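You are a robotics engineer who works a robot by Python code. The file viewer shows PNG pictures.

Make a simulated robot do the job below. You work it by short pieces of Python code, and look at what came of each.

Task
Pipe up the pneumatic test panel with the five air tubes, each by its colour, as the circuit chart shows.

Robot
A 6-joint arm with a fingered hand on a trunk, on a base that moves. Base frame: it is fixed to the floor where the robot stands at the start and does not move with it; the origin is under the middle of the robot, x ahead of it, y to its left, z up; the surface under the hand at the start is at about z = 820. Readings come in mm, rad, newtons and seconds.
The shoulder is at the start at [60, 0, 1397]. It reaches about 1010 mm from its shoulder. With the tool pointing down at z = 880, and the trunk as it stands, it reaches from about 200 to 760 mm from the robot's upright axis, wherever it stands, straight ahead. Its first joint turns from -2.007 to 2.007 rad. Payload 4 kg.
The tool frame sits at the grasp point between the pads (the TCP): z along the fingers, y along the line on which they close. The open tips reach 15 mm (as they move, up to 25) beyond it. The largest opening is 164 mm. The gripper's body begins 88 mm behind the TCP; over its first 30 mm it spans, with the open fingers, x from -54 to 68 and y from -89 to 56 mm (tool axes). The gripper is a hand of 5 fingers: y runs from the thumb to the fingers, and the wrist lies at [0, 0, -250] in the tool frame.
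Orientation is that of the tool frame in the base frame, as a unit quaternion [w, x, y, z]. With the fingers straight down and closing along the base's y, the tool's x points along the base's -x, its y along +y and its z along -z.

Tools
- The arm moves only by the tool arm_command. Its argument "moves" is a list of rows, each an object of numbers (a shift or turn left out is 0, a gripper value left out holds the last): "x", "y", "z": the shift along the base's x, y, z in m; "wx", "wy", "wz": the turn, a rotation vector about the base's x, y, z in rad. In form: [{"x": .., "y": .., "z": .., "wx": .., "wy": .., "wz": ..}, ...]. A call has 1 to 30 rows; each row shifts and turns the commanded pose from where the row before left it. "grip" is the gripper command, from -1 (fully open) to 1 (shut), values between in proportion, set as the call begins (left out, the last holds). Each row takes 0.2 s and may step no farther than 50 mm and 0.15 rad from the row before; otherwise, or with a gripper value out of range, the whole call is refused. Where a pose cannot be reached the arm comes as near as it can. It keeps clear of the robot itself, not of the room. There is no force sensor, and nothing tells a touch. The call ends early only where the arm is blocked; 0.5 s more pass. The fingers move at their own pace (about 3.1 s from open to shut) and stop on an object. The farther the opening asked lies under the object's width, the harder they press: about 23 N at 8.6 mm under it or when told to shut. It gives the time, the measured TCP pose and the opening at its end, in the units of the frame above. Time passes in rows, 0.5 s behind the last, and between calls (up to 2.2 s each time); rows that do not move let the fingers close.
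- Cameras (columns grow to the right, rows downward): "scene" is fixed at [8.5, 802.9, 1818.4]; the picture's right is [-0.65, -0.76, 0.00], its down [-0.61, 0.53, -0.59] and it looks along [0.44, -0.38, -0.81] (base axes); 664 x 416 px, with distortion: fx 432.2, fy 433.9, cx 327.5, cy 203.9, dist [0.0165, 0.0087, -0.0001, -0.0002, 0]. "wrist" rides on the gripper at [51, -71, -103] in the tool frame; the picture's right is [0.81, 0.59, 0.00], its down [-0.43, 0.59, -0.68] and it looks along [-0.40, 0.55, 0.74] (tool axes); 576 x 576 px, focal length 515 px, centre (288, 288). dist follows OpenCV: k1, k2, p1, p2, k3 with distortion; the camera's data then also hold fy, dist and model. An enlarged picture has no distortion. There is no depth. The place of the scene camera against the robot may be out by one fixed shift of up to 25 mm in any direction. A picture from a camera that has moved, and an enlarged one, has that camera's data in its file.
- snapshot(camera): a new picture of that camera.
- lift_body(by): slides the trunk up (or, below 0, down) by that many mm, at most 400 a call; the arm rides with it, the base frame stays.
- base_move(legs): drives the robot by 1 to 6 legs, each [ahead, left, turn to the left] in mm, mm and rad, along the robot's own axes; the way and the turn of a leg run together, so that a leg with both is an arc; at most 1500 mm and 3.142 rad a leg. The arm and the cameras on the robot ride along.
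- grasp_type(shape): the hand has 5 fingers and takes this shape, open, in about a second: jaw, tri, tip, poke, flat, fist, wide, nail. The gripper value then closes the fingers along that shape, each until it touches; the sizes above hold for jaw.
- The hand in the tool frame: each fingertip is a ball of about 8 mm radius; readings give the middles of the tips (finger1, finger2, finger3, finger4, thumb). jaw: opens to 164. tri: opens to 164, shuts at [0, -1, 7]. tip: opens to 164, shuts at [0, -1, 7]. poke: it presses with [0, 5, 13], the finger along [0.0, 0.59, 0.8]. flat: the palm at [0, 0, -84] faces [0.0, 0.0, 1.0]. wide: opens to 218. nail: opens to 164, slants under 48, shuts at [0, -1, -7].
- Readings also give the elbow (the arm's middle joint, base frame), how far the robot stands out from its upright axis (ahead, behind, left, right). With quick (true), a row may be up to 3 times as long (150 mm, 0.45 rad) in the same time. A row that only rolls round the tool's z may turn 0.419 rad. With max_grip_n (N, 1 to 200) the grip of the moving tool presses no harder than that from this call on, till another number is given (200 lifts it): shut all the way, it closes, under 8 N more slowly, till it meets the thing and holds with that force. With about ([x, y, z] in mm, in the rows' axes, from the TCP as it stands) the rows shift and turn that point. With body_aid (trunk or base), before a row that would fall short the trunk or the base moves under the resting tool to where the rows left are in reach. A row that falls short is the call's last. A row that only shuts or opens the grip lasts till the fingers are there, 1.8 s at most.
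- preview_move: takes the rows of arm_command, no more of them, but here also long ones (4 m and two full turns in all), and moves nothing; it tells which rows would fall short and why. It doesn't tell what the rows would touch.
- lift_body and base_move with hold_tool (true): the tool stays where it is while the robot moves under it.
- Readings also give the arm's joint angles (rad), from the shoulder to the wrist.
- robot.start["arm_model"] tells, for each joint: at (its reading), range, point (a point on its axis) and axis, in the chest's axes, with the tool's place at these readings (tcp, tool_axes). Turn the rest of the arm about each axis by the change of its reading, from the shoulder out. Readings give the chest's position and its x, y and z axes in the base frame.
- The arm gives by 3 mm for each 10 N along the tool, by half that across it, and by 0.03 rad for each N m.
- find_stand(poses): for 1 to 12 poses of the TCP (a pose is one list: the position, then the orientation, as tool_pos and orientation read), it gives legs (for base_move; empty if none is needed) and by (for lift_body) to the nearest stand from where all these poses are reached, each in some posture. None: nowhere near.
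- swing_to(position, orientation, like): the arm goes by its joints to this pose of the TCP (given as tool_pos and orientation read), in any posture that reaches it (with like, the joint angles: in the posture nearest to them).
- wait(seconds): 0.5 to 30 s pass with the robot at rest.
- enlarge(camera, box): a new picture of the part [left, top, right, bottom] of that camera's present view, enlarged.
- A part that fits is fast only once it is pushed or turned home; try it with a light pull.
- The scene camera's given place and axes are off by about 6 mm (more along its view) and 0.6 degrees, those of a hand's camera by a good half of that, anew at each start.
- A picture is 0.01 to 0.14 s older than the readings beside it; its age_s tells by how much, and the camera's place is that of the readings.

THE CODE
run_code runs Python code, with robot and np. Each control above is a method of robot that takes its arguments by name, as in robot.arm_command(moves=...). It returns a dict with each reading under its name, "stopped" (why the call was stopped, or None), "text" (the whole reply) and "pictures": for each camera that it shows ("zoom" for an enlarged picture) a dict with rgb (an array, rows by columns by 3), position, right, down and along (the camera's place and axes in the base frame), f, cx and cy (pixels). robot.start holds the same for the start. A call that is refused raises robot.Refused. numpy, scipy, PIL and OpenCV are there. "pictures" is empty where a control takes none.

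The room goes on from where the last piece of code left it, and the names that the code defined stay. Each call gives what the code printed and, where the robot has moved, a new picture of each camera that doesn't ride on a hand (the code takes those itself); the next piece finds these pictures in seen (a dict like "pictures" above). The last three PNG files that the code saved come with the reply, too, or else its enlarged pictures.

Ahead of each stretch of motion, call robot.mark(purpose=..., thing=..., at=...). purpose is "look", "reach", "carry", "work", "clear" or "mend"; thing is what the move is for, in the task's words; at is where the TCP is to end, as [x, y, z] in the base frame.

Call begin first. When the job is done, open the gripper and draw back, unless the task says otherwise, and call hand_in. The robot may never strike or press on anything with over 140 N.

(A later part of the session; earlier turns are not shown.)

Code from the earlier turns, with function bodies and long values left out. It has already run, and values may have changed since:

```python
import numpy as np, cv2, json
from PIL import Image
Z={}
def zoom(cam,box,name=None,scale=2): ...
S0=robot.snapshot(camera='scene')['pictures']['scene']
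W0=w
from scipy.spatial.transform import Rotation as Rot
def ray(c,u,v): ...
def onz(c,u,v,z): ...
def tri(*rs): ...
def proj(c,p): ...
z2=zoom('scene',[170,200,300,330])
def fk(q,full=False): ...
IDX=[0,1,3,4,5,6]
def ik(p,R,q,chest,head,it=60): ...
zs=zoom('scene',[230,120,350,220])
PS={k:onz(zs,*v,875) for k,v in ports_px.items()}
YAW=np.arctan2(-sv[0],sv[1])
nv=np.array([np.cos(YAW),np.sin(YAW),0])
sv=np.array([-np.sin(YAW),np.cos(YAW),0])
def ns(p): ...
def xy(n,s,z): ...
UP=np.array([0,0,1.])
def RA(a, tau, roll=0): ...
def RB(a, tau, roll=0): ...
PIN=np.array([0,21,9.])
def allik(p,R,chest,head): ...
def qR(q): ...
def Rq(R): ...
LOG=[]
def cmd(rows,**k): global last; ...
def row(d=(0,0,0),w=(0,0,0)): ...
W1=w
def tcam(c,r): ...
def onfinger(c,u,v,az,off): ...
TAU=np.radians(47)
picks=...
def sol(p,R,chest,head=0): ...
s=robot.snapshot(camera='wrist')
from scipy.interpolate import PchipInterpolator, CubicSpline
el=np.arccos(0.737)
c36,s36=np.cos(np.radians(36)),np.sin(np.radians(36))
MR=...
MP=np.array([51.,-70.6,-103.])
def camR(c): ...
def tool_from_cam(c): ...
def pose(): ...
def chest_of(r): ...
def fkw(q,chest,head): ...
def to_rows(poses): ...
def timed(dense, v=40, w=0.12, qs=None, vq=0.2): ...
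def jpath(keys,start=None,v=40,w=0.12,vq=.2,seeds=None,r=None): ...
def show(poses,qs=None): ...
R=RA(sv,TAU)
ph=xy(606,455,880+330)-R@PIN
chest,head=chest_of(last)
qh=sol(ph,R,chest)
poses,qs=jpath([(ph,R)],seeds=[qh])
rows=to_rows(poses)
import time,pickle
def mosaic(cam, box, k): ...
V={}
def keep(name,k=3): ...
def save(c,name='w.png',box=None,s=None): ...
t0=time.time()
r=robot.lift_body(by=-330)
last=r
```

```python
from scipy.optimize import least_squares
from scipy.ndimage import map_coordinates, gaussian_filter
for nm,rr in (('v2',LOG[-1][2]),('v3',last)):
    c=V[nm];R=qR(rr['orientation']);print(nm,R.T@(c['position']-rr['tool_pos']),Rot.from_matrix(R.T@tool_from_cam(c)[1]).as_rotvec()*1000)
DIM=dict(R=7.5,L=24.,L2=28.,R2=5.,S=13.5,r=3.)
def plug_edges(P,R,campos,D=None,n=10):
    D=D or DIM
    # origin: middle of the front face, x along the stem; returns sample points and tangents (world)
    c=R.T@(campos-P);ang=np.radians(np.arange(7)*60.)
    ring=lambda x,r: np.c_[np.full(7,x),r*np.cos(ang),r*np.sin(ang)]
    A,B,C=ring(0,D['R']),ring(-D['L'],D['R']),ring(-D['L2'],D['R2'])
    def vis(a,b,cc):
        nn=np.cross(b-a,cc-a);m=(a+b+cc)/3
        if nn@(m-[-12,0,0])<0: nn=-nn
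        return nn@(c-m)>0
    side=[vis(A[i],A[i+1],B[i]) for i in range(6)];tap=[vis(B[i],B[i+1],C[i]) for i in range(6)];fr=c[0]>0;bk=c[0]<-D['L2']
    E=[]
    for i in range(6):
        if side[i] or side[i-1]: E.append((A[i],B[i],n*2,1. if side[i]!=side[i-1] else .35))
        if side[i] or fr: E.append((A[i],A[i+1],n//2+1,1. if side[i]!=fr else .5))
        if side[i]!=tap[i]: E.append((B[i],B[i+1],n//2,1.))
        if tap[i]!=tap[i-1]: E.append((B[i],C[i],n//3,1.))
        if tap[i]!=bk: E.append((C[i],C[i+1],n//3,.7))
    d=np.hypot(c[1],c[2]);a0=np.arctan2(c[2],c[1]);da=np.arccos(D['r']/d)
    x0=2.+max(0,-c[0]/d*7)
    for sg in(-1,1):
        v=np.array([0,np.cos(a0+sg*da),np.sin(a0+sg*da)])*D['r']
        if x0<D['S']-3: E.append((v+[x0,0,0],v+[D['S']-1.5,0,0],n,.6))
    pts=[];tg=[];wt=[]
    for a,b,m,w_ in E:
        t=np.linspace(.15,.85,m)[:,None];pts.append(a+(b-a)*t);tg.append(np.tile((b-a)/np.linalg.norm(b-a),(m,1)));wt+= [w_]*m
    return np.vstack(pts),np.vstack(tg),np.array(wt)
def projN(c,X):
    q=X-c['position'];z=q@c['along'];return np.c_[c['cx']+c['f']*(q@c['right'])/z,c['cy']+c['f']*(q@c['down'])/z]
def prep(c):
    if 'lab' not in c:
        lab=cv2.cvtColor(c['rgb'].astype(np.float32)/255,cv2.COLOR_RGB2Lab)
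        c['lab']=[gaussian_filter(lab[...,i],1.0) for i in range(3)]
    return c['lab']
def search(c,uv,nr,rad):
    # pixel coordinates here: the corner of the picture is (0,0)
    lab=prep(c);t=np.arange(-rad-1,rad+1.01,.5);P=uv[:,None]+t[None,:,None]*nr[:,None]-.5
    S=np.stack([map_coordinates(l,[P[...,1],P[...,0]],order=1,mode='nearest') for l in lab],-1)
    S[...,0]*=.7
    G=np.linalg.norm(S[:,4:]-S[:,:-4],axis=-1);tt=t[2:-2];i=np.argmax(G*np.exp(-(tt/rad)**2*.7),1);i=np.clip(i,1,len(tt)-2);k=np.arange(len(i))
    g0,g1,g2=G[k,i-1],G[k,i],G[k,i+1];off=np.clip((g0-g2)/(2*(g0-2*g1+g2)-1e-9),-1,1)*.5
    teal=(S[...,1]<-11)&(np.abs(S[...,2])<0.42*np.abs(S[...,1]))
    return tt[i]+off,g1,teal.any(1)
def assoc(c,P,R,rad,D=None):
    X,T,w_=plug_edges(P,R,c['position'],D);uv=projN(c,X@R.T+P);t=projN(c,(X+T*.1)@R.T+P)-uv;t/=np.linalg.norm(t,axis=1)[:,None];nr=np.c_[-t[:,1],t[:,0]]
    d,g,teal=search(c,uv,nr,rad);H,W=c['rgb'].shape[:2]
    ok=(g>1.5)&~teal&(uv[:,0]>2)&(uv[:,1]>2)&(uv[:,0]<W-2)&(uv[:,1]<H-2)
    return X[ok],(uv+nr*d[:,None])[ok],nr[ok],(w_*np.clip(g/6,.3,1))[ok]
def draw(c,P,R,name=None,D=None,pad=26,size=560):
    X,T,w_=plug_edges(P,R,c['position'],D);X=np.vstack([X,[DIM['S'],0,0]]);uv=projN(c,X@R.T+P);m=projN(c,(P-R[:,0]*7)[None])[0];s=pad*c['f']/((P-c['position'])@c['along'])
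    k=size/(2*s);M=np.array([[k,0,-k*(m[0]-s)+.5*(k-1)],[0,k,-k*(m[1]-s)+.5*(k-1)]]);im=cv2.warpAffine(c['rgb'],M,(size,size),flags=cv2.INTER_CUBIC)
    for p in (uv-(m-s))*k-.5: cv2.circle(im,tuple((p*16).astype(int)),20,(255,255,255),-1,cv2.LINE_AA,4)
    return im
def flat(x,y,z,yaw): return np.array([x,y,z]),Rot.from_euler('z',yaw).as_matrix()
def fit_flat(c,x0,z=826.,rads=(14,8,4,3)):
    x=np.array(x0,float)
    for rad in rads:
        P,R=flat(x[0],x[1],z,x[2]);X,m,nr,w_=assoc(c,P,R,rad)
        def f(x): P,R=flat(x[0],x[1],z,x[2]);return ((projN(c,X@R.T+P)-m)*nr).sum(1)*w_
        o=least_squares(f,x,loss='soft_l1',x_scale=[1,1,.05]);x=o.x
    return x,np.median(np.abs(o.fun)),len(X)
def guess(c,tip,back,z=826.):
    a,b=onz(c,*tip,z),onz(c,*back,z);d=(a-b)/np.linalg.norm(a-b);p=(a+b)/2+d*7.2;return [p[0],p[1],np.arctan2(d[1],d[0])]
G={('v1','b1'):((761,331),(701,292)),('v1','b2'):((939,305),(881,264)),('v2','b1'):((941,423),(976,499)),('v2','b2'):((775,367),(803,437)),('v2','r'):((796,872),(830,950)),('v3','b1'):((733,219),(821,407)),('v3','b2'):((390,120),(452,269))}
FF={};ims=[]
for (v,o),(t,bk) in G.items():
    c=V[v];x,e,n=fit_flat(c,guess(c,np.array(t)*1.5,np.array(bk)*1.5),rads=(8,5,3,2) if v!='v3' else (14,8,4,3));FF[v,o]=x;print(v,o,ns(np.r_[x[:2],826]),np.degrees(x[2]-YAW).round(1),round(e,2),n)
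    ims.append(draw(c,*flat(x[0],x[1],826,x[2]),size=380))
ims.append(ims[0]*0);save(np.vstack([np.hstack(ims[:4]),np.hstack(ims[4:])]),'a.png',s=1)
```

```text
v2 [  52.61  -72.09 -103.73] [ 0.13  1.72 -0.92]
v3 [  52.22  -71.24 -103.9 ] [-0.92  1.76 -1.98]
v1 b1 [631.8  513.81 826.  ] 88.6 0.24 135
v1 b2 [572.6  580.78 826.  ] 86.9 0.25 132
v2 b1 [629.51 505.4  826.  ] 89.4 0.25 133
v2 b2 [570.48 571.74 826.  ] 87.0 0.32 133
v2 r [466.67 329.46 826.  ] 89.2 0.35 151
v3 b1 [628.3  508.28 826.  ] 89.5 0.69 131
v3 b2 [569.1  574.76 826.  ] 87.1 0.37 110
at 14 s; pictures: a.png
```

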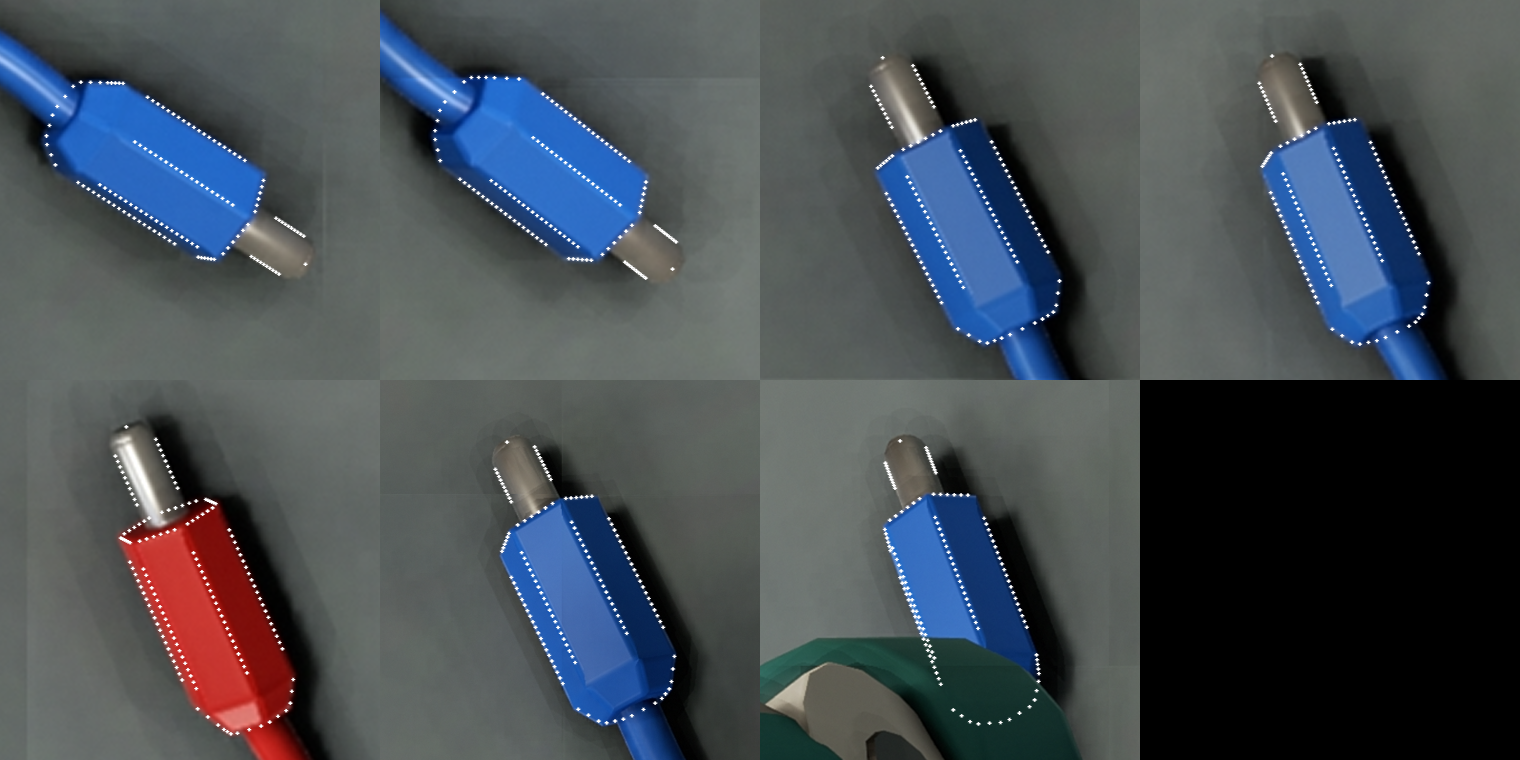

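```python
def szoom(p,half=55):
    u,v=proj(S0,p);z=robot.enlarge(camera='scene',box=[int(u-half),int(v-half*.625),int(u-half)+2*half,int(v-half*.625)+int(2*half*.625)])['pictures']['zoom'];z['cam']='scene';return z
SZ={}
SZ['p1']=szoom(PS['S2']);SZ['p2']=szoom(PS['VB']);SZ['p3']=szoom(PS['R1']);SZ['p4']=szoom(PS['E'])
save(np.vstack([np.hstack([SZ['p1']['rgb'],SZ['p2']['rgb']]),np.hstack([SZ['p3']['rgb'],SZ['p4']['rgb']])]),'a.png',s=1.2)
save(V['v1'],'b.png',box=(640,600,1000,960),s=3)
```

```text
at 14 s; pictures: a.png, b.png
```

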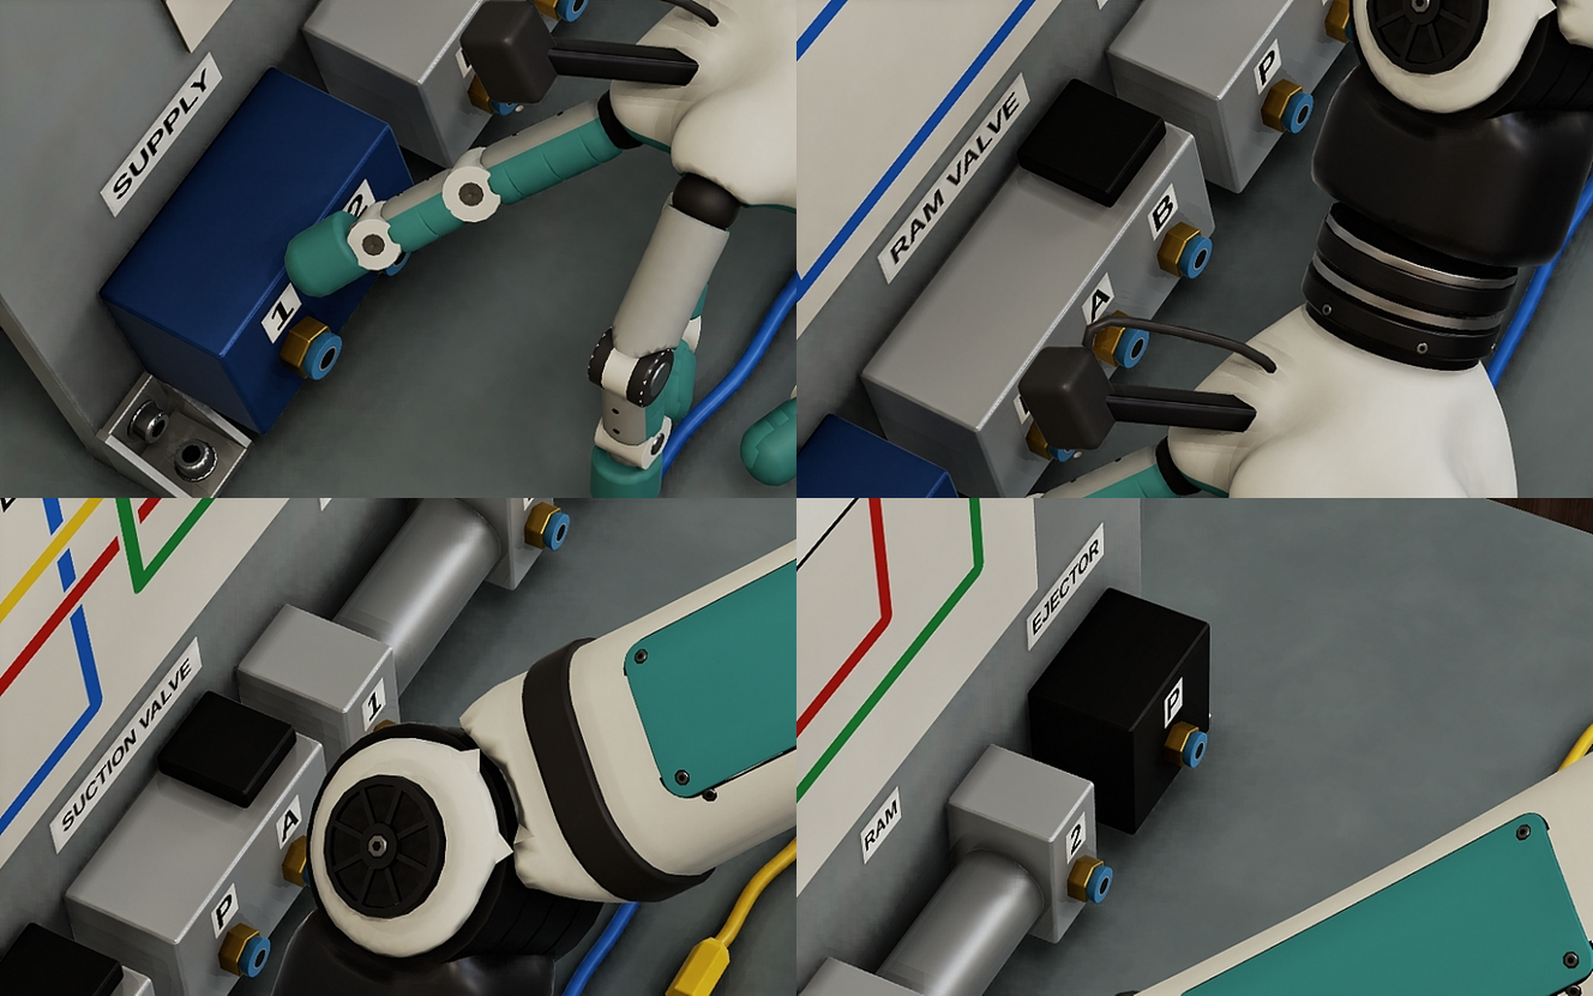

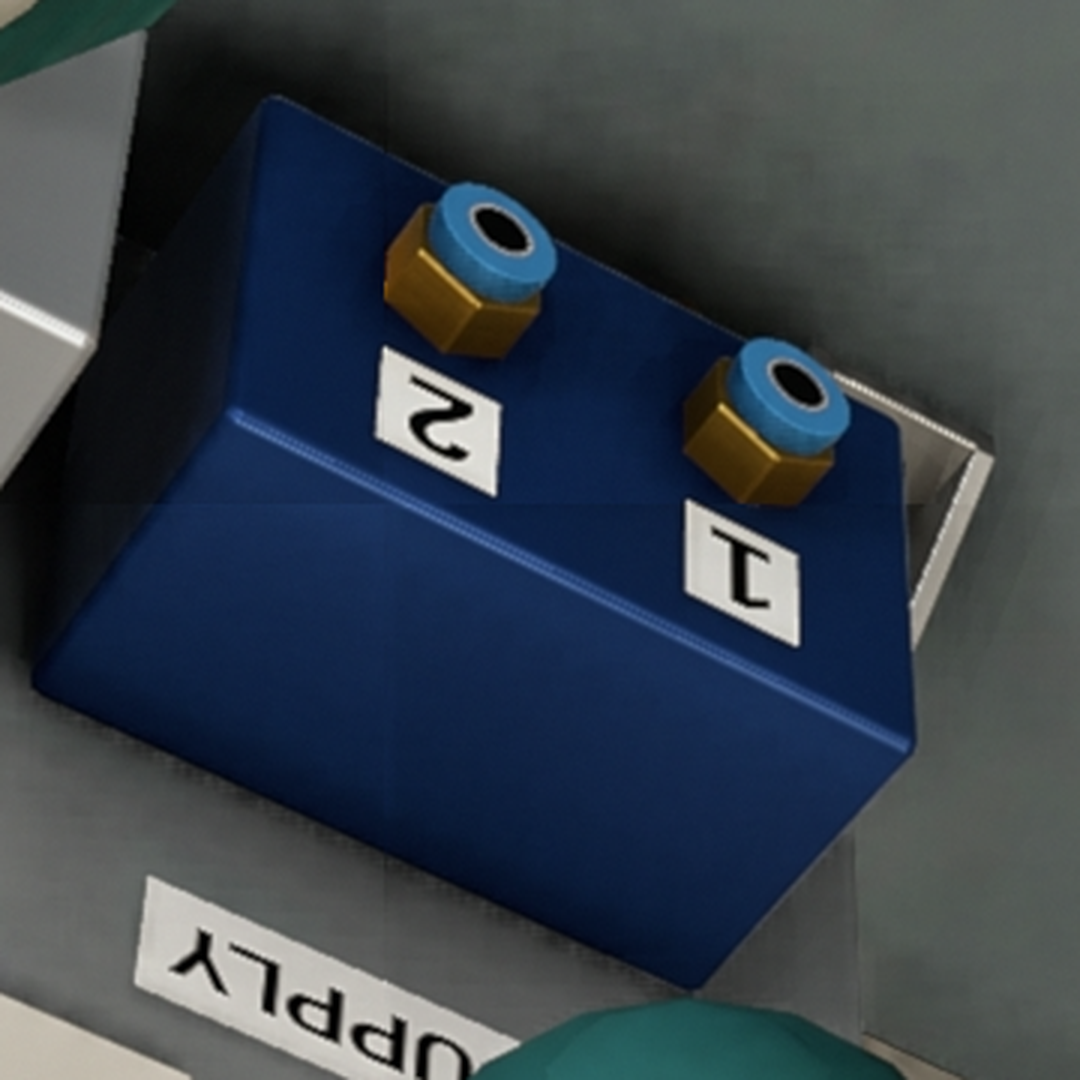

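```python
from scipy import ndimage as ndi
def port_px(c,uv,rad):
    # centre of the bore inside the blue collar, near uv
    x0,y0=int(max(0,uv[0]-rad)),int(max(0,uv[1]-rad));im=c['rgb'][y0:int(uv[1]+rad),x0:int(uv[0]+rad)]
    if im.size==0: return None
    k=max(1,int(round(160/rad)));im=cv2.resize(im,None,fx=k,fy=k,interpolation=cv2.INTER_CUBIC).astype(float)
    bl=im[...,2]-im[...,0];gq=(im[...,1]-im[...,0])/(bl+1e-6)
    hi=np.percentile(bl[(gq>.42)&(gq<.9)&(bl>25)],75) if ((gq>.42)&(gq<.9)&(bl>25)).sum()>20 else None
    if hi is None: return None
    m=bl>hi*.5;h=ndi.binary_fill_holes(m)&~m;l,n=ndi.label(h);best=None
    for i in range(1,n+1):
        ys,xs=np.nonzero(l==i)
        if len(xs)<30 or im[ys,xs].mean(1).min()>60: continue
        p=np.array([(xs.mean()+.5)/k+x0,(ys.mean()+.5)/k+y0]);d=np.linalg.norm(p-uv)
        if best is None or d<best[0]: best=(d,p,len(xs)/k/k)
    return None if best is None else best[1:]
NAMES=['S1','S2','VP','VA','VB','SP','SA','R1','R2','E']
V['v0']=W0
SZ['z2']=z2;SZ['zs']=zs;SZ['b2L']=Z['b'];SZ['rg']=Z['c']
POBS=[]
for nm,c in list(SZ.items()):
    for k in NAMES:
        uv=proj(c,PS[k]);dist=(PS[k]-c['position'])@c['along'];o=port_px(c,uv,13*c['f']/dist) if 0<uv[0]<664 and 0<uv[1]<415 else None
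        if o is not None and np.linalg.norm(o[0]-uv)<3*c['f']/dist: POBS.append(('s',nm,k,o[0]));print(nm,k,o[0]-uv,round(o[1]))
for nm in('v0','v1'):
    c=V[nm]
    for k in NAMES:
        p=PS[k]+nv*9+sv*1;uv=proj(c,p);dist=(p-c['position'])@c['along'];o=port_px(c,uv,18*c['f']/dist) if 0<uv[0]<c['rgb'].shape[1] and 0<uv[1]<c['rgb'].shape[0] else None
        if o is not None: POBS.append(('w',nm,k,o[0]));print(nm,k,o[0],o[0]-uv,round(o[1]))
```

```text
p1 S1 [-0.67 -0.97] 153
p2 VA [1.36 1.81] 116
p2 VB [1.32 0.74] 110
p2 SP [0.14 1.25] 97
p3 SP [0.02 0.92] 97
p3 R2 [0.09 0.45] 69
p4 R2 [0.01 0.05] 69
p4 E [-0.17 -0.02] 61
z2 S1 [-0.23 -0.58] 36
z2 S2 [0.08 0.7 ] 33
z2 VP [0.84 0.25] 28
z2 VA [0.85 0.99] 26
z2 VB [0.84 0.43] 25
z2 SP [0.23 0.82] 22
z2 SA [0.91 0.3 ] 19
zs SP [0.12 0.95] 43
zs SA [1.   0.38] 38
zs R1 [0.68 0.39] 34
zs R2 [0.16 0.41] 28
zs E [0.12 0.2 ] 24
v0 S2 [305.8  223.62] [-0.74 -0.84] 1
v0 VP [259.4  198.66] [-0.41 -1.59] 2
v0 VA [229.11 182.39] [ 0.77 -1.8 ] 3
v0 VB [197.   164.98] [ 0.58 -2.25] 5
v0 SP [138.64 133.53] [ 1.51 -2.29] 9
v0 SA [ 98.09 111.79] [ 1.61 -3.12] 11
v0 R1 [37.96 79.29] [ 2.82 -3.36] 13
v1 S1 [905.95 728.25] [-11.81  -2.46] 233
v1 S2 [807.14 676.67] [-8.32 -4.52] 255
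at 14 s; pictures: none, as the robot has not moved
```

```python
POBS=[o for o in POBS if not(o[1]=='v0' and o[2] in('S2','VP'))]
CAL=dict(w=np.zeros(6),s=np.array([0,0,0,0,0,0.]),view={})
def corr(c,w=None,s=None,dv=None):
    d=dict(c);R=camR(c);p=np.array(c['position'],float)
    if c.get('cam')=='scene' or abs(p[2]-1818.4)<.2:
        s=CAL['s'] if s is None else s;p=p+s[:3];R=Rot.from_rotvec(s[3:]/1000).as_matrix()@R
    else:
        w=CAL['w'] if w is None else w
        if dv is not None:
            pt,Rt=tool_from_cam(c);D=Rot.from_rotvec(dv[3:]/1000).as_matrix();p=pt+D@(p-pt)+dv[:3];R=D@R
        p=p+R@w[:3];R=R@Rot.from_rotvec(w[3:]/1000).as_matrix()
    d['position']=p;d['right'],d['down'],d['along']=R.T;return d
for c in list(V.values())+list(SZ.values()): prep(c)
PL={'b1':FF['v3','b1'],'b2':FF['v3','b2'],'r':FF['v2','r']}
x,e,n=fit_flat(SZ['b2L'],guess(SZ['b2L'],(216,337),(342,130)),rads=(8,5,3,2));FF['b2L','b2']=x;print(x,e,n)
x,e,n=fit_flat(SZ['rg'],guess(SZ['rg'],(249,145),(296,55)),rads=(8,5,3,2));FF['rg','r']=x;print(x,e,n)
EOBS=[]
for (v,o),x in FF.items():
    c=V[v] if v in V else SZ[v];X,m,nr,w_=assoc(c,*flat(x[0],x[1],826,x[2]),3);EOBS.append((v,o,X,m,nr,w_))
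def bundle():
    views=sorted(V);pl=sorted(PL)
    def un(x):
        d=dict(w=x[:6],s=x[6:12],line=x[12:15],zt=x[15],sc=x[16:18],ps=x[18:28]);i=28
        d['pl']={k:x[i+3*j:i+3*j+3] for j,k in enumerate(pl)};i+=3*len(pl)
        d['view']={k:x[i+6*j:i+6*j+6] for j,k in enumerate(views)};return d
    def port(d,k):
        y=d['line'][0]/1000+YAW;return np.array([np.cos(y),np.sin(y),0])*d['line'][1]+np.array([-np.sin(y),np.cos(y),0])*d['ps'][NAMES.index(k)]+UP*d['line'][2]
    def f(x):
        d=un(x);res=[d['w'][:3]/3,d['w'][3:]/5,d['s'][:3]/14,d['s'][3:]/9]+[np.r_[v[:3]/.6,v[3:]/1.2] for v in d['view'].values()]
        C={k:corr(V[k],d['w'],None,d['view'][k]) for k in V};C.update({k:corr(SZ[k],None,d['s']) for k in SZ})
        for t,nm,k,uv in POBS: res.append((projN(C[nm],port(d,k)[None])[0]-uv)/(.5 if nm!='v0' else .35))
        for v,o,X,m,nr,w_ in EOBS:
            P,R=flat(*d['pl'][o][:2],d['zt'],d['pl'][o][2]);Xs=X*[d['sc'][0],d['sc'][1],d['sc'][1]]
            res.append(((projN(C[v],Xs@R.T+P)-m)*nr).sum(1)*w_/2.)
        return np.concatenate(res)
    x0=np.r_[CAL['w'],CAL['s'],0,728,875,826,1,1,[ns(PS[k])[1] for k in NAMES],np.concatenate([PL[k] for k in pl]),np.zeros(6*len(views))]
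    o=least_squares(f,x0,loss='soft_l1',x_scale='jac');d=un(o.x);sd=un(np.sqrt(np.diag(np.linalg.pinv(o.jac.T@o.jac))))
    for k in('w','s','line','zt','sc','ps'): print(k,np.round(d[k],3),'+-',np.round(sd[k],2))
    for k in d['view']: print(k,d['view'][k])
    for k in pl: print(k,ns(np.r_[d['pl'][k][:2],d['zt']]),np.degrees(d['pl'][k][2]-YAW),sd['pl'][k])
    print('cost',o.cost,len(o.fun))
    CAL.update(w=d['w'],s=d['s'],view=d['view'],zt=d['zt'],yaw=d['line'][0]/1000+YAW,sc=d['sc']);return d,{k:port(d,k) for k in NAMES}
d,PORT=bundle()
```

```text
[303.67 749.23   1.91] 0.3478100900774711 151
[300.52 483.85   1.95] 0.19492057653597464 151
w [-0.1  -0.13 -0.11  4.91 -3.19 -4.53] +- [1.32 1.63 2.61 3.04 2.31 5.06]
s [15.22 -8.51 -6.93  6.46  1.36 -5.31] +- [4.96 4.24 4.12 3.93 5.19 5.24]
line [ -8.01 720.89 877.32] +- [5.73 3.12 2.98]
zt 828.772 +- 2.94
sc [1. 1.] +- [0. 0.]
ps [491.84 451.74 386.75 346.78 306.76 238.74 194.85 134.03  10.23 -72.54] +- [3.8  3.79 3.84 3.84 3.88 3.95 4.02 4.14 4.44 4.71]
v0 [ 0.29 -0.25  0.03 -0.37 -0.48 -0.37]
v1 [-0.28  0.17  0.15  0.2   0.11  1.08]
v2 [-0.37 -0.07 -0.2  -0.2   0.47 -0.22]
v3 [ 0.33  0.16  0.02  0.3  -0.27 -0.25]
b1 [628.83 509.03 828.77] 89.4977858768251 [0.6  1.36 0.01]
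b2 [569.94 575.02 828.77] 87.2070747278547 [0.65 1.42 0.01]
r [467.51 333.78 828.77] 89.20096826263261 [1.51 1.33 0.01]
cost 40.25750306237549 1318
at 14 s; pictures: none, as the robot has not moved
```

```python
c1=corr(V['v1'],dv=CAL['view']['v1']);cs=corr(SZ['p1'])
for k,(p,q) in {'ftl':((944,850),(184.2,296.7)),'fbl':((939,741.7),(216.7,361.7)),'ftr':((718,737.7),(324.2,104.2)),'btl':((871.7,930),(84.2,245.8))}.items():
    X,e=tri(ray(c1,*p),ray(cs,*q));print(k,ns(X),ns(X-PORT['S1']),round(e[0],2))
for k in NAMES: print(k,ns(PORT[k]))
an=np.array([np.cos(CAL['yaw']),np.sin(CAL['yaw']),0]);asv=np.cross(UP,an)
def onn(c,u,v,dn):
    o,dd=ray(c,u,v);X=o+dd*((PORT['S1']@an+dn-o@an)/(dd@an));return np.array([(X-PORT['S1'])@asv,X[2]-PORT['S1'][2]])
L=lambda x,y:(x/1.2,y/1.2)
c2,c3,c4=corr(SZ['p2']),corr(SZ['p3']),corr(SZ['p4'])
print('valve ftl',onn(c2,*L(978-797,431),14.5),'ftr',onn(c2,*L(1194-797,135),14.5),'suct ftl',onn(c2,*L(1220-797,98),14.5),'ftr',onn(c3,*L(321,742-498),14.5))
for dn in (18,20,22,24): print('cap',dn,onn(c2,*L(1111-797,192),dn),onn(c2,*L(1165-797,119),dn),'cap bottom',onn(c2,*L(1113-797,206),dn))
print('R1',onn(c3,*L(343,708-498),14.5),onn(c3,*L(392,645-498),14.5),'R2',onn(c4,*L(1052-797,838-498),14.5),onn(c4,*L(1092-797,782-498),14.5),'E',onn(c4,*L(1131-797,731-498),14.5),onn(c4,*L(1208-797,624-498),14.5))
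```

```text
ftl [738.38 509.66 913.85] [13.57 23.6  36.53] 0.09
fbl [739.93 510.66 851.82] [ 15.12  24.61 -25.5 ] 0.4
ftr [737.38 421.71 914.08] [ 12.57 -64.34  36.76] 0.28
btl [784.12 509.78 913.07] [59.32 23.73 35.75] 0.21
S1 [724.81 486.05 877.32]
S2 [724.49 445.96 877.32]
VP [723.96 380.97 877.32]
VA [723.64 341.   877.32]
VB [723.32 300.98 877.32]
SP [722.78 232.96 877.32]
SA [722.43 189.07 877.32]
R1 [721.94 128.26 877.32]
R2 [720.95   4.46 877.32]
E [720.29 -78.31 877.32]
valve ftl [-81.85  33.83] ftr [-210.93   33.37] suct ftl [-227.77   33.96] ftr [-325.74   34.97]
cap 18 [-169.67   52.1 ] [-202.63   51.94] cap bottom [-168.83   44.52]
cap 20 [-171.58   47.96] [-204.7   47.8] cap bottom [-170.75   40.35]
cap 22 [-173.5    43.82] [-206.77   43.66] cap bottom [-172.66   36.17]
cap 24 [-175.42   39.68] [-208.84   39.52] cap bottom [-174.57   32.  ]
R1 [-341.73   36.87] [-377.2    34.68] R2 [-467.09   34.94] [-499.66   35.5 ] E [-532.21   34.09] [-599.3    34.73]
at 14 s; pictures: none, as the robot has not moved
```

```python
from scipy.spatial.transform import Slerp
BOX=[(14,59,-65,24,-25,36),(14,59,-211,-82,-25,35),(22,54,-207,-173,0,44),(14,59,-326,-228,-25,35),(22,54,-322,-288,0,44),(14,59,-377,-341,-25,36),(16,59,-466,-377,-20,25),(14,59,-500,-466,-25,36),(14,59,-600,-532,-25,35),(59,75,-640,60,-60,345)]
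def pf(X): D=np.atleast_2d(X)-PORT['S1'];return np.c_[D@an,D@asv,D[:,2]]
PLUGGED=set()
def hand_pts(r23=32,rth=32):
    out={}
    for nm,az,r_ in(('f2',54,r23),('f3',126,r23),('th',-90,rth),('f1',-18,None),('f4',198,None)):
        e=np.array([np.cos(np.radians(az)),np.sin(np.radians(az)),0])
        if r_ is None: J=[(47,-92),(119,-11)]
        else: J=[(47,-92),(np.interp(r_,[8,32,90],[48,62,74]),-41),(np.interp(r_,[8,32,90],[25,44.5,86]),-11),(r_,7)]
        J=[e*a+UP*b for a,b in J];out[nm]=np.vstack([np.linspace(a,b,14) for a,b in zip(J[:-1],J[1:])])
    return out
def clear(p,R,r23=32,rth=32):
    best=(1e9,)
    for nm,X in hand_pts(r23,rth).items():
        Y=pf(X@R.T+p)
        for i,b in enumerate(BOX):
            lo,hi=np.array(b[0::2]),np.array(b[1::2]);dd=np.linalg.norm(np.maximum(0,np.maximum(lo-Y,Y-hi)),axis=1).min()-9.5
            if dd<best[0]: best=(round(dd,1),nm,'box%d'%i)
        for k in NAMES:
            c=pf(PORT[k])[0];rr=np.hypot(Y[:,1]-c[1],Y[:,2]-c[2])
            for lo,hi,rad in([(0,14,10.)]+([(-28,0,7.5)] if k in PLUGGED else [])):
                dd=np.hypot(np.maximum(0,rr-rad),np.maximum(0,np.maximum(lo-Y[:,0],Y[:,0]-hi))).min()-9.5
                if dd<best[0]: best=(round(dd,1),nm,k)
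    return best
def cpath(keys,start=None,v=40,w=.12):
    ks=[start or pose()]+list(keys)
    d=[max(np.linalg.norm(b[0]-a[0])/v,np.linalg.norm(Rot.from_matrix(b[1]@a[1].T).as_rotvec())/w,1e-3) for a,b in zip(ks[:-1],ks[1:])]
    u=np.r_[0,np.cumsum(d)];u/=u[-1];f=PchipInterpolator(u,[k[0] for k in ks]);g=Slerp(u,Rot.from_matrix([k[1] for k in ks]))
    F=lambda t:(f(t),g(min(1,t)).as_matrix())
    return [F(t) for t in timed([F(t) for t in np.linspace(0,1,100)],v,w)]
def hdir(yaw): return np.array([np.cos(yaw),np.sin(yaw),0])
def grasp_pose(front,yaw,zc,d=18,skew=0,ytip=25.5,side=0):
    a=hdir(yaw);R=RA(hdir(yaw+skew),TAU);c=np.r_[front[:2],zc]-a*d+np.cross(UP,a)*side
    return c-R@[0,ytip,7],R
for sk in (0,3,5,7):
    g=grasp_pose(d['pl']['b1'],d['pl']['b1'][2],830.5,17.5,np.radians(sk),side=1);g2=grasp_pose(d['pl']['b1'],d['pl']['b1'][2],830.5,17.5,np.radians(sk),ytip=21,side=1);print(sk,clear(*g),clear(*g2))
g=grasp_pose(d['pl']['b1'],d['pl']['b1'][2],839,17.5,np.radians(6),side=.5)
poses=cpath([(g[0]+UP*32-nv*4+sv*0,g[1]),g],v=14)
for P_ in poses: print(ns(P_[0]+P_[1]@[0,25.5,7]),clear(*P_))
```

```text
0 (np.float64(-4.2), 'f1', 'box0') (np.float64(-6.1), 'f1', 'box0')
3 (np.float64(0.8), 'f1', 'box0') (np.float64(-1.4), 'f1', 'box0')
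5 (np.float64(3.3), 'f1', 'box0') (np.float64(1.6), 'f1', 'box0')
7 (np.float64(6.3), 'f1', 'box0') (np.float64(4.1), 'f1', 'box0')
[603.23 451.49 879.38] (np.float64(23.3), 'f1', 'box0')
[605.14 455.62 879.34] (np.float64(22.1), 'f1', 'box0')
[609.01 463.86 878.97] (np.float64(19.7), 'f1', 'box0')
[614.69 475.52 877.69] (np.float64(16.0), 'f1', 'box0')
[620.67 486.79 874.89] (np.float64(15.4), 'f1', 'box0')
[625.33 491.84 865.33] (np.float64(12.5), 'f1', 'box0')
[626.87 491.87 852.5 ] (np.float64(5.9), 'f1', 'box0')
[627.76 491.68 843.5 ] (np.float64(4.8), 'f1', 'box0')
[628.17 491.53 839.  ] (np.float64(4.4), 'f1', 'box0')
at 14 s; pictures: none, as the robot has not moved
```

```python
def rep(r,tgt=None):
    p,R=pose();s=f"t {r['t']} stop {r['stopped']} tcp {ns(np.array(r['tool_pos']))} cam-tcp {ns(p)} w {r['grip_width']} q {r['joint angles']}\n tips {r['fingertips'][1]} {r['fingertips'][2]} {r['fingertips'][4]}"
    if tgt is not None: s+=f"\n err {ns(p-tgt[0])} rot(mrad) {ns(Rot.from_matrix(R@tgt[1].T).as_rotvec())*1000}"
    print(s);return p,R
def wz(name,box=(192,160,448,416),k=4.5):
    V[name]=mosaic('wrist',list(box),k);V[name]['tips']=np.array(last['fingertips']);V[name]['read']=(np.array(last['tool_pos']),qR(last['orientation']));return V[name]
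def sz(name,p,half=55):
    u,v=proj(corr(S0),p);z=robot.enlarge(camera='scene',box=[int(u-half),int(v-half*.625),int(u-half)+2*half,int(v-half*.625)+int(2*half*.625)])['pictures']['zoom'];z['cam']='scene';SZ[name]=z;return z
robot.mark(purpose='reach',thing='blue air tube',at=g[0].tolist())
r=cmd(to_rows(poses));p,R=rep(r,g)
c=wz('v4',(200,170,446,416));save(c,'a.png');save(sz('s4',p+R@[0,21,7]+nv*30,55),'b.png',s=2)
```

```text
t 16.3 stop None tcp [627.2  502.64 861.1 ] cam-tcp [628.17 500.84 862.08] w 48.1 q [-0.908, 1.007, 0.0, 1.14, 1.021, 0.894, 1.367]
 tips [19.2, 26.3, 6.5] [-19.0, 25.6, 6.9] [-0.6, -32.6, 6.3]
 err [ 1.17 -2.9  -0.34] rot(mrad) [-5.34  5.18  0.31]
at 16 s; pictures: scene, a.png, b.png
```

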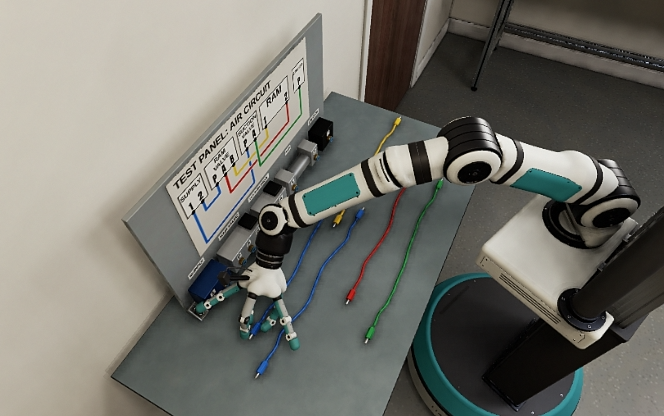

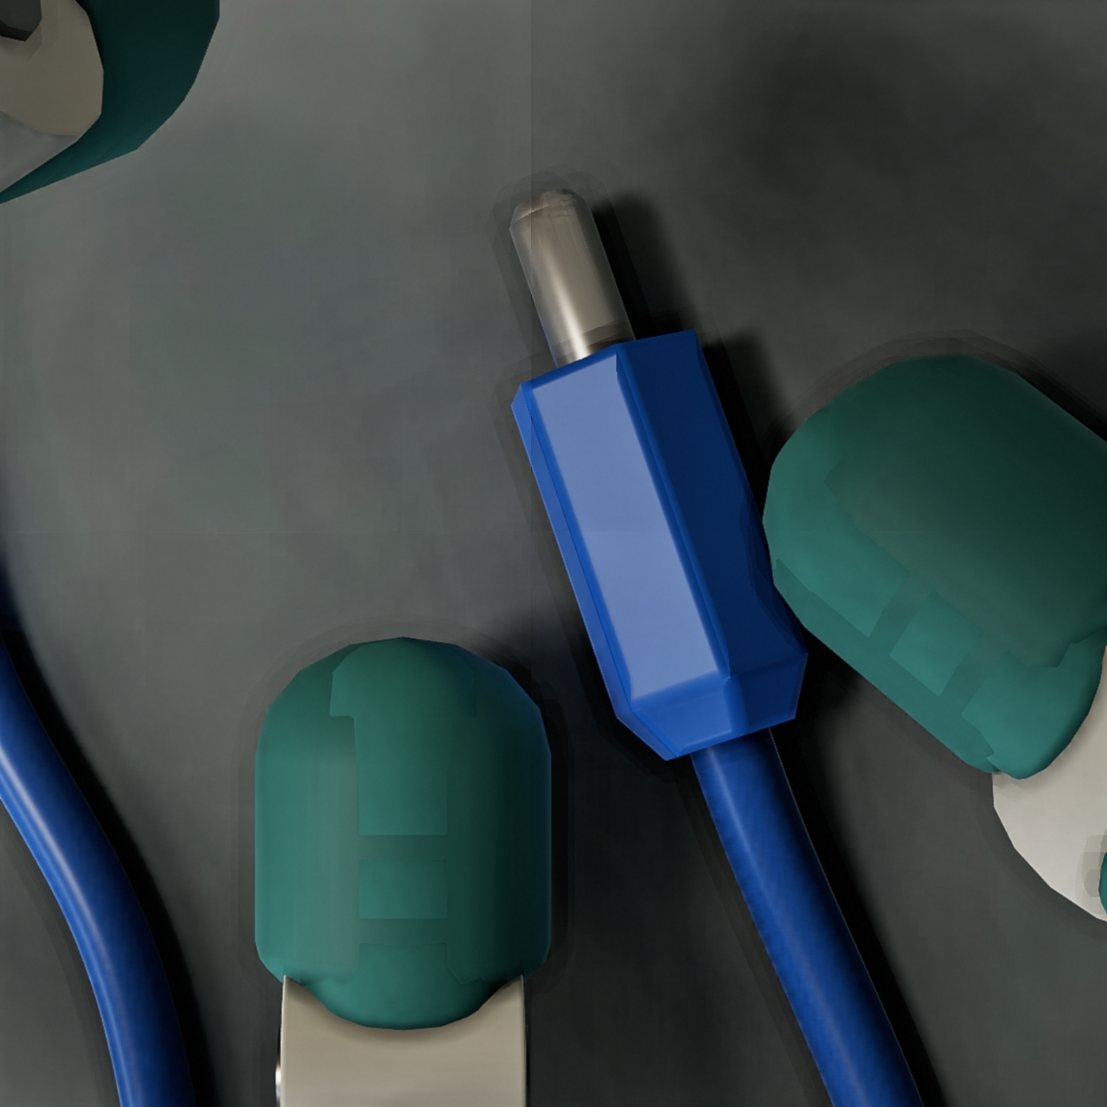

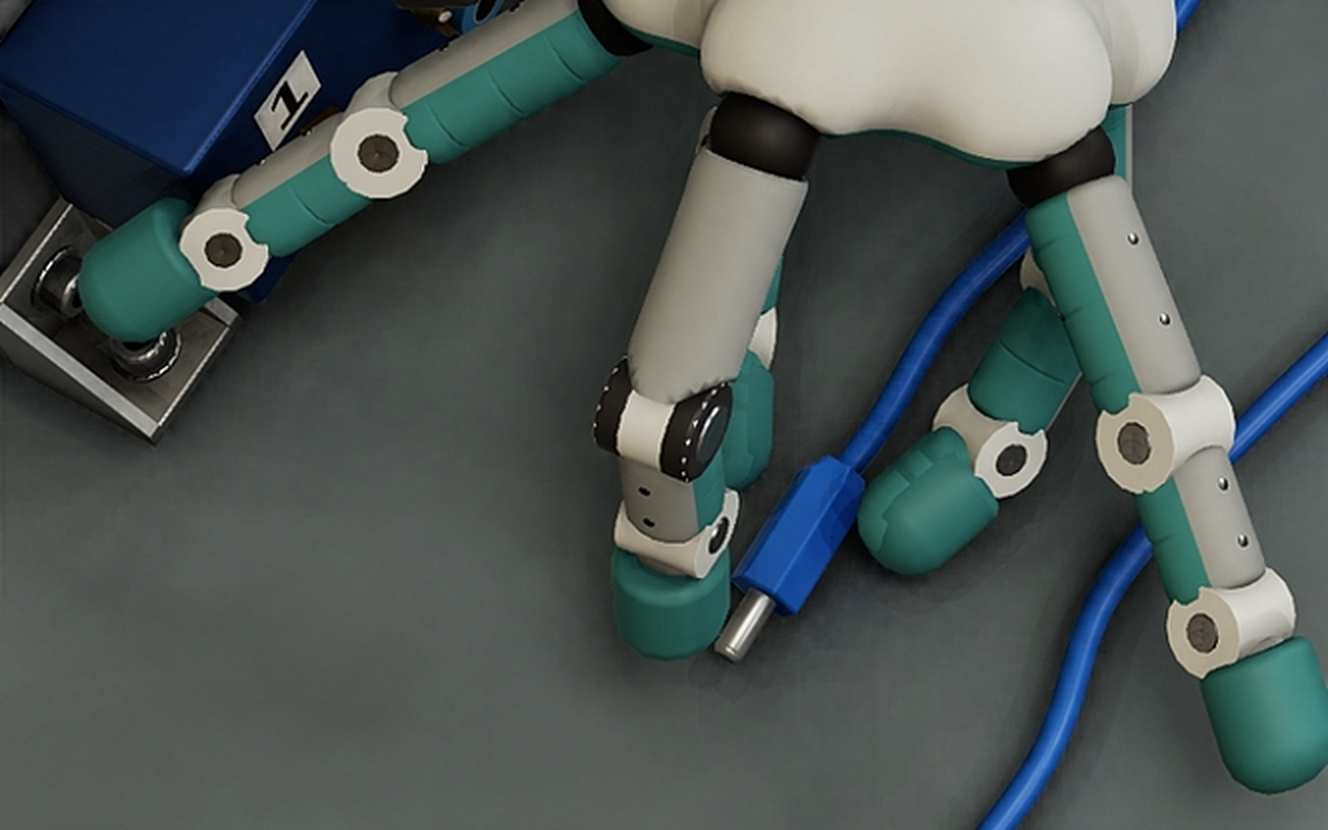

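```python
def add_flat(v,o,rads=(14,8,4,3)):
    c=corr(V[v] if v in V else SZ[v]);x,e,n=fit_flat(c,PL[o],CAL['zt'],rads);X,m,nr,w_=assoc(c,*flat(x[0],x[1],CAL['zt'],x[2]),3);EOBS.append((v,o,X,m,nr,w_));print(v,o,ns(np.r_[x[:2],0]),np.degrees(x[2]-YAW),e,n);return draw(c,*flat(x[0],x[1],CAL['zt'],x[2]))
PL.update(d['pl'])
ims=[add_flat('v4','b1',(30,14,8,4,3)),add_flat('s4','b1',(8,5,3,2))];save(np.hstack(ims),'a.png',s=1)
TOBS=[('s4','v4',2,(908/2,527/2)),('s4','v4',4,(670/2,610/2)),('s4','v4',3,(1272/2,742/2)),('s4','v4',0,(130/2,292/2))]
import inspect
def bundle(quiet=False):
    views=sorted(V);pl=sorted(PL)
    def un(x):
        d=dict(w=x[:6],s=x[6:12],line=x[12:15],zt=x[15],sc=x[16:18],ps=x[18:28]);i=28
        d['pl']={k:x[i+3*j:i+3*j+3] for j,k in enumerate(pl)};i+=3*len(pl)
        d['view']={k:x[i+6*j:i+6*j+6] for j,k in enumerate(views)};return d
    def port(d,k):
        y=d['line'][0]/1000+YAW;return np.array([np.cos(y),np.sin(y),0])*d['line'][1]+np.array([-np.sin(y),np.cos(y),0])*d['ps'][NAMES.index(k)]+UP*d['line'][2]
    TP={k:tool_from_cam(V[k]) for k in V}
    def f(x):
        d=un(x);res=[d['w'][:3]/2,d['w'][3:]/4,d['s'][:3]/14,d['s'][3:]/9]+[np.r_[v[:3]/.6,v[3:]/1.2] for v in d['view'].values()]
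        C={k:corr(V[k],d['w'],None,d['view'][k]) for k in V};C.update({k:corr(SZ[k],None,d['s']) for k in SZ})
        for t,nm,k,uv in POBS: res.append((projN(C[nm],port(d,k)[None])[0]-uv)/(.35 if nm=='v0' else max(.5,C[nm]['f']/2500)))
        for s_,v,i,uv in TOBS:
            p,R=TP[v];res.append((projN(C[s_],(p+d['view'][v][:3]+R@V[v]['tips'][i])[None])[0]-uv)/3.)
        for v,o,X,m,nr,w_ in EOBS:
            P,R=flat(*d['pl'][o][:2],d['zt'],d['pl'][o][2]);Xs=X*[d['sc'][0],d['sc'][1],d['sc'][1]]
            res.append(((projN(C[v],Xs@R.T+P)-m)*nr).sum(1)*w_/2.)
        return np.concatenate(res)
    x0=np.r_[CAL['w'],CAL['s'],(CAL['yaw']-YAW)*1000,PORT['S1']@hdir(CAL['yaw']),PORT['S1'][2],CAL['zt'],1,1,[PORT[k]@hdir(CAL['yaw']+np.pi/2) for k in NAMES],np.concatenate([PL[k] for k in pl]),np.zeros(6*len(views))]
    o=least_squares(f,x0,loss='soft_l1',x_scale='jac');d=un(o.x);sd=un(np.sqrt(np.diag(np.linalg.pinv(o.jac.T@o.jac))))
    for k in('w','s','line','zt','sc','ps'): print(k,np.round(d[k],3).tolist(),'+-',np.round(sd[k],2))
    if not quiet:
      for k in d['view']: print(k,d['view'][k])
    for k in pl: print(k,ns(np.r_[d['pl'][k][:2],d['zt']]),np.degrees(d['pl'][k][2]-YAW),sd['pl'][k])
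    print('cost',o.cost,len(o.fun));PL.update(d['pl'])
    CAL.update(w=d['w'],s=d['s'],view=d['view'],zt=d['zt'],yaw=d['line'][0]/1000+YAW,sc=d['sc']);return d,{k:port(d,k) for k in NAMES}
d,PORT=bundle()
p,R=tool_from_cam(V['v4']);p=p+CAL['view']['v4'][:3];P,Rp=flat(*PL['b1'][:2],CAL['zt'],PL['b1'][2])
for i in(1,2): print('tip in plug frame',Rp.T@(p+R@V['v4']['tips'][i]-P), proj(corr(V['v4']),p+R@V['v4']['tips'][i]))
Rr=qR(last['orientation']);print(Rr.T@(V['v4']['position']-last['tool_pos']))
```

```text
v4 b1 [629.62 506.91   0.  ] 89.47842794006202 0.299289746633658 125
s4 b1 [629.37 509.08   0.  ] 86.97571924385196 0.2902245261591845 138
w [-0.48, -1.077, 0.844, 4.557, -2.649, -2.235] +- [1.03 0.98 1.44 2.38 1.94 3.84]
s [16.137, -6.859, -7.915, 5.906, 2.008, -7.607] +- [4.2  3.99 3.4  3.82 4.43 4.11]
line [-10.231, 719.846, 876.243] +- [4.4  2.45 1.66]
zt 827.731 +- 1.63
sc [0.998, 1.0] +- [0. 0.]
ps [493.449, 453.358, 388.42, 348.468, 308.415, 240.418, 196.533, 135.82, 11.896, -70.899] +- [2.8  2.8  2.85 2.86 2.89 2.96 3.02 3.13 3.49 3.79]
v0 [ 0.28 -0.32  0.07 -0.48 -0.52 -0.4 ]
v1 [-0.23  0.21  0.08  0.19  0.02  1.08]
v2 [-0.15 -0.13 -0.44 -0.18  0.13 -0.16]
v3 [ 0.86 -0.36 -0.12  0.19 -0.23 -0.34]
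v4 [-0.55  1.17  0.4   0.03  0.16 -0.09]
b1 [628.99 509.3  827.73] 89.30362877281944 [0.51 0.81 0.  ]
b2 [570.22 575.39 827.73] 87.07917166212486 [0.54 0.85 0.01]
r [467.26 334.33 827.73] 89.06886574296152 [1.19 0.84 0.01]
cost 58.99191137496116 1592
tip in plug frame [-18.32 -19.59  11.04] [897.62 501.86]
tip in plug frame [-21.69  18.47  11.5 ] [397.87 733.8 ]
[  51.97  -70.29 -104.78]
at 16 s; pictures: a.png
```

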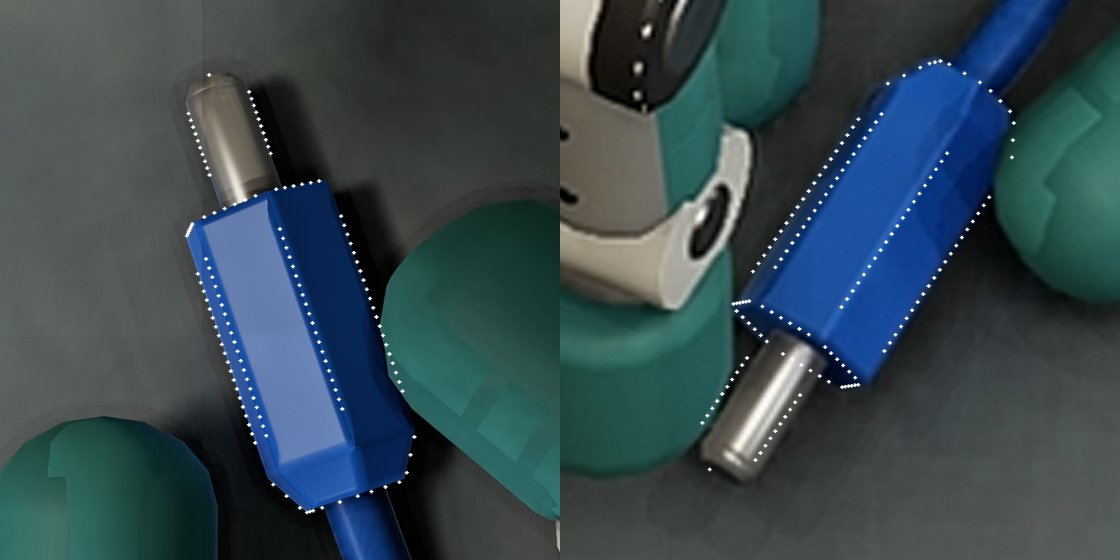

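```python
EOBS.pop();add_flat('s4','b1',(5,3,2))
p0,R0=pose()
robot.mark(purpose='reach',thing='blue air tube',at=(p0-[0,0,10]).tolist())
r=cmd([row((0,0,-4)),row((0,0,-4)),row((0,0,-2.3))]);p,R=rep(r,(p0-[0,0,10.3],R0))
c=wz('v5',(240,190,432,382),6);save(c,'a.png');save(sz('s5',p+R@[0,21,7],55),'b.png',s=2)
```

```text
s4 b1 [629.45 509.34   0.  ] 87.01618388869949 0.28412707202518317 138
t 17.2 stop None tcp [627.06 503.35 850.8 ] cam-tcp [627.58 500.9  851.97] w 48.0 q [-0.909, 1.023, 0.0, 1.134, 1.03, 0.885, 1.354]
 tips [19.0, 24.3, 6.0] [-18.8, 24.9, 5.4] [-0.6, -32.6, 6.3]
 err [-0.59  0.05  0.18] rot(mrad) [-0.12 -0.25 -0.56]
at 17 s; pictures: scene, a.png, b.png
```

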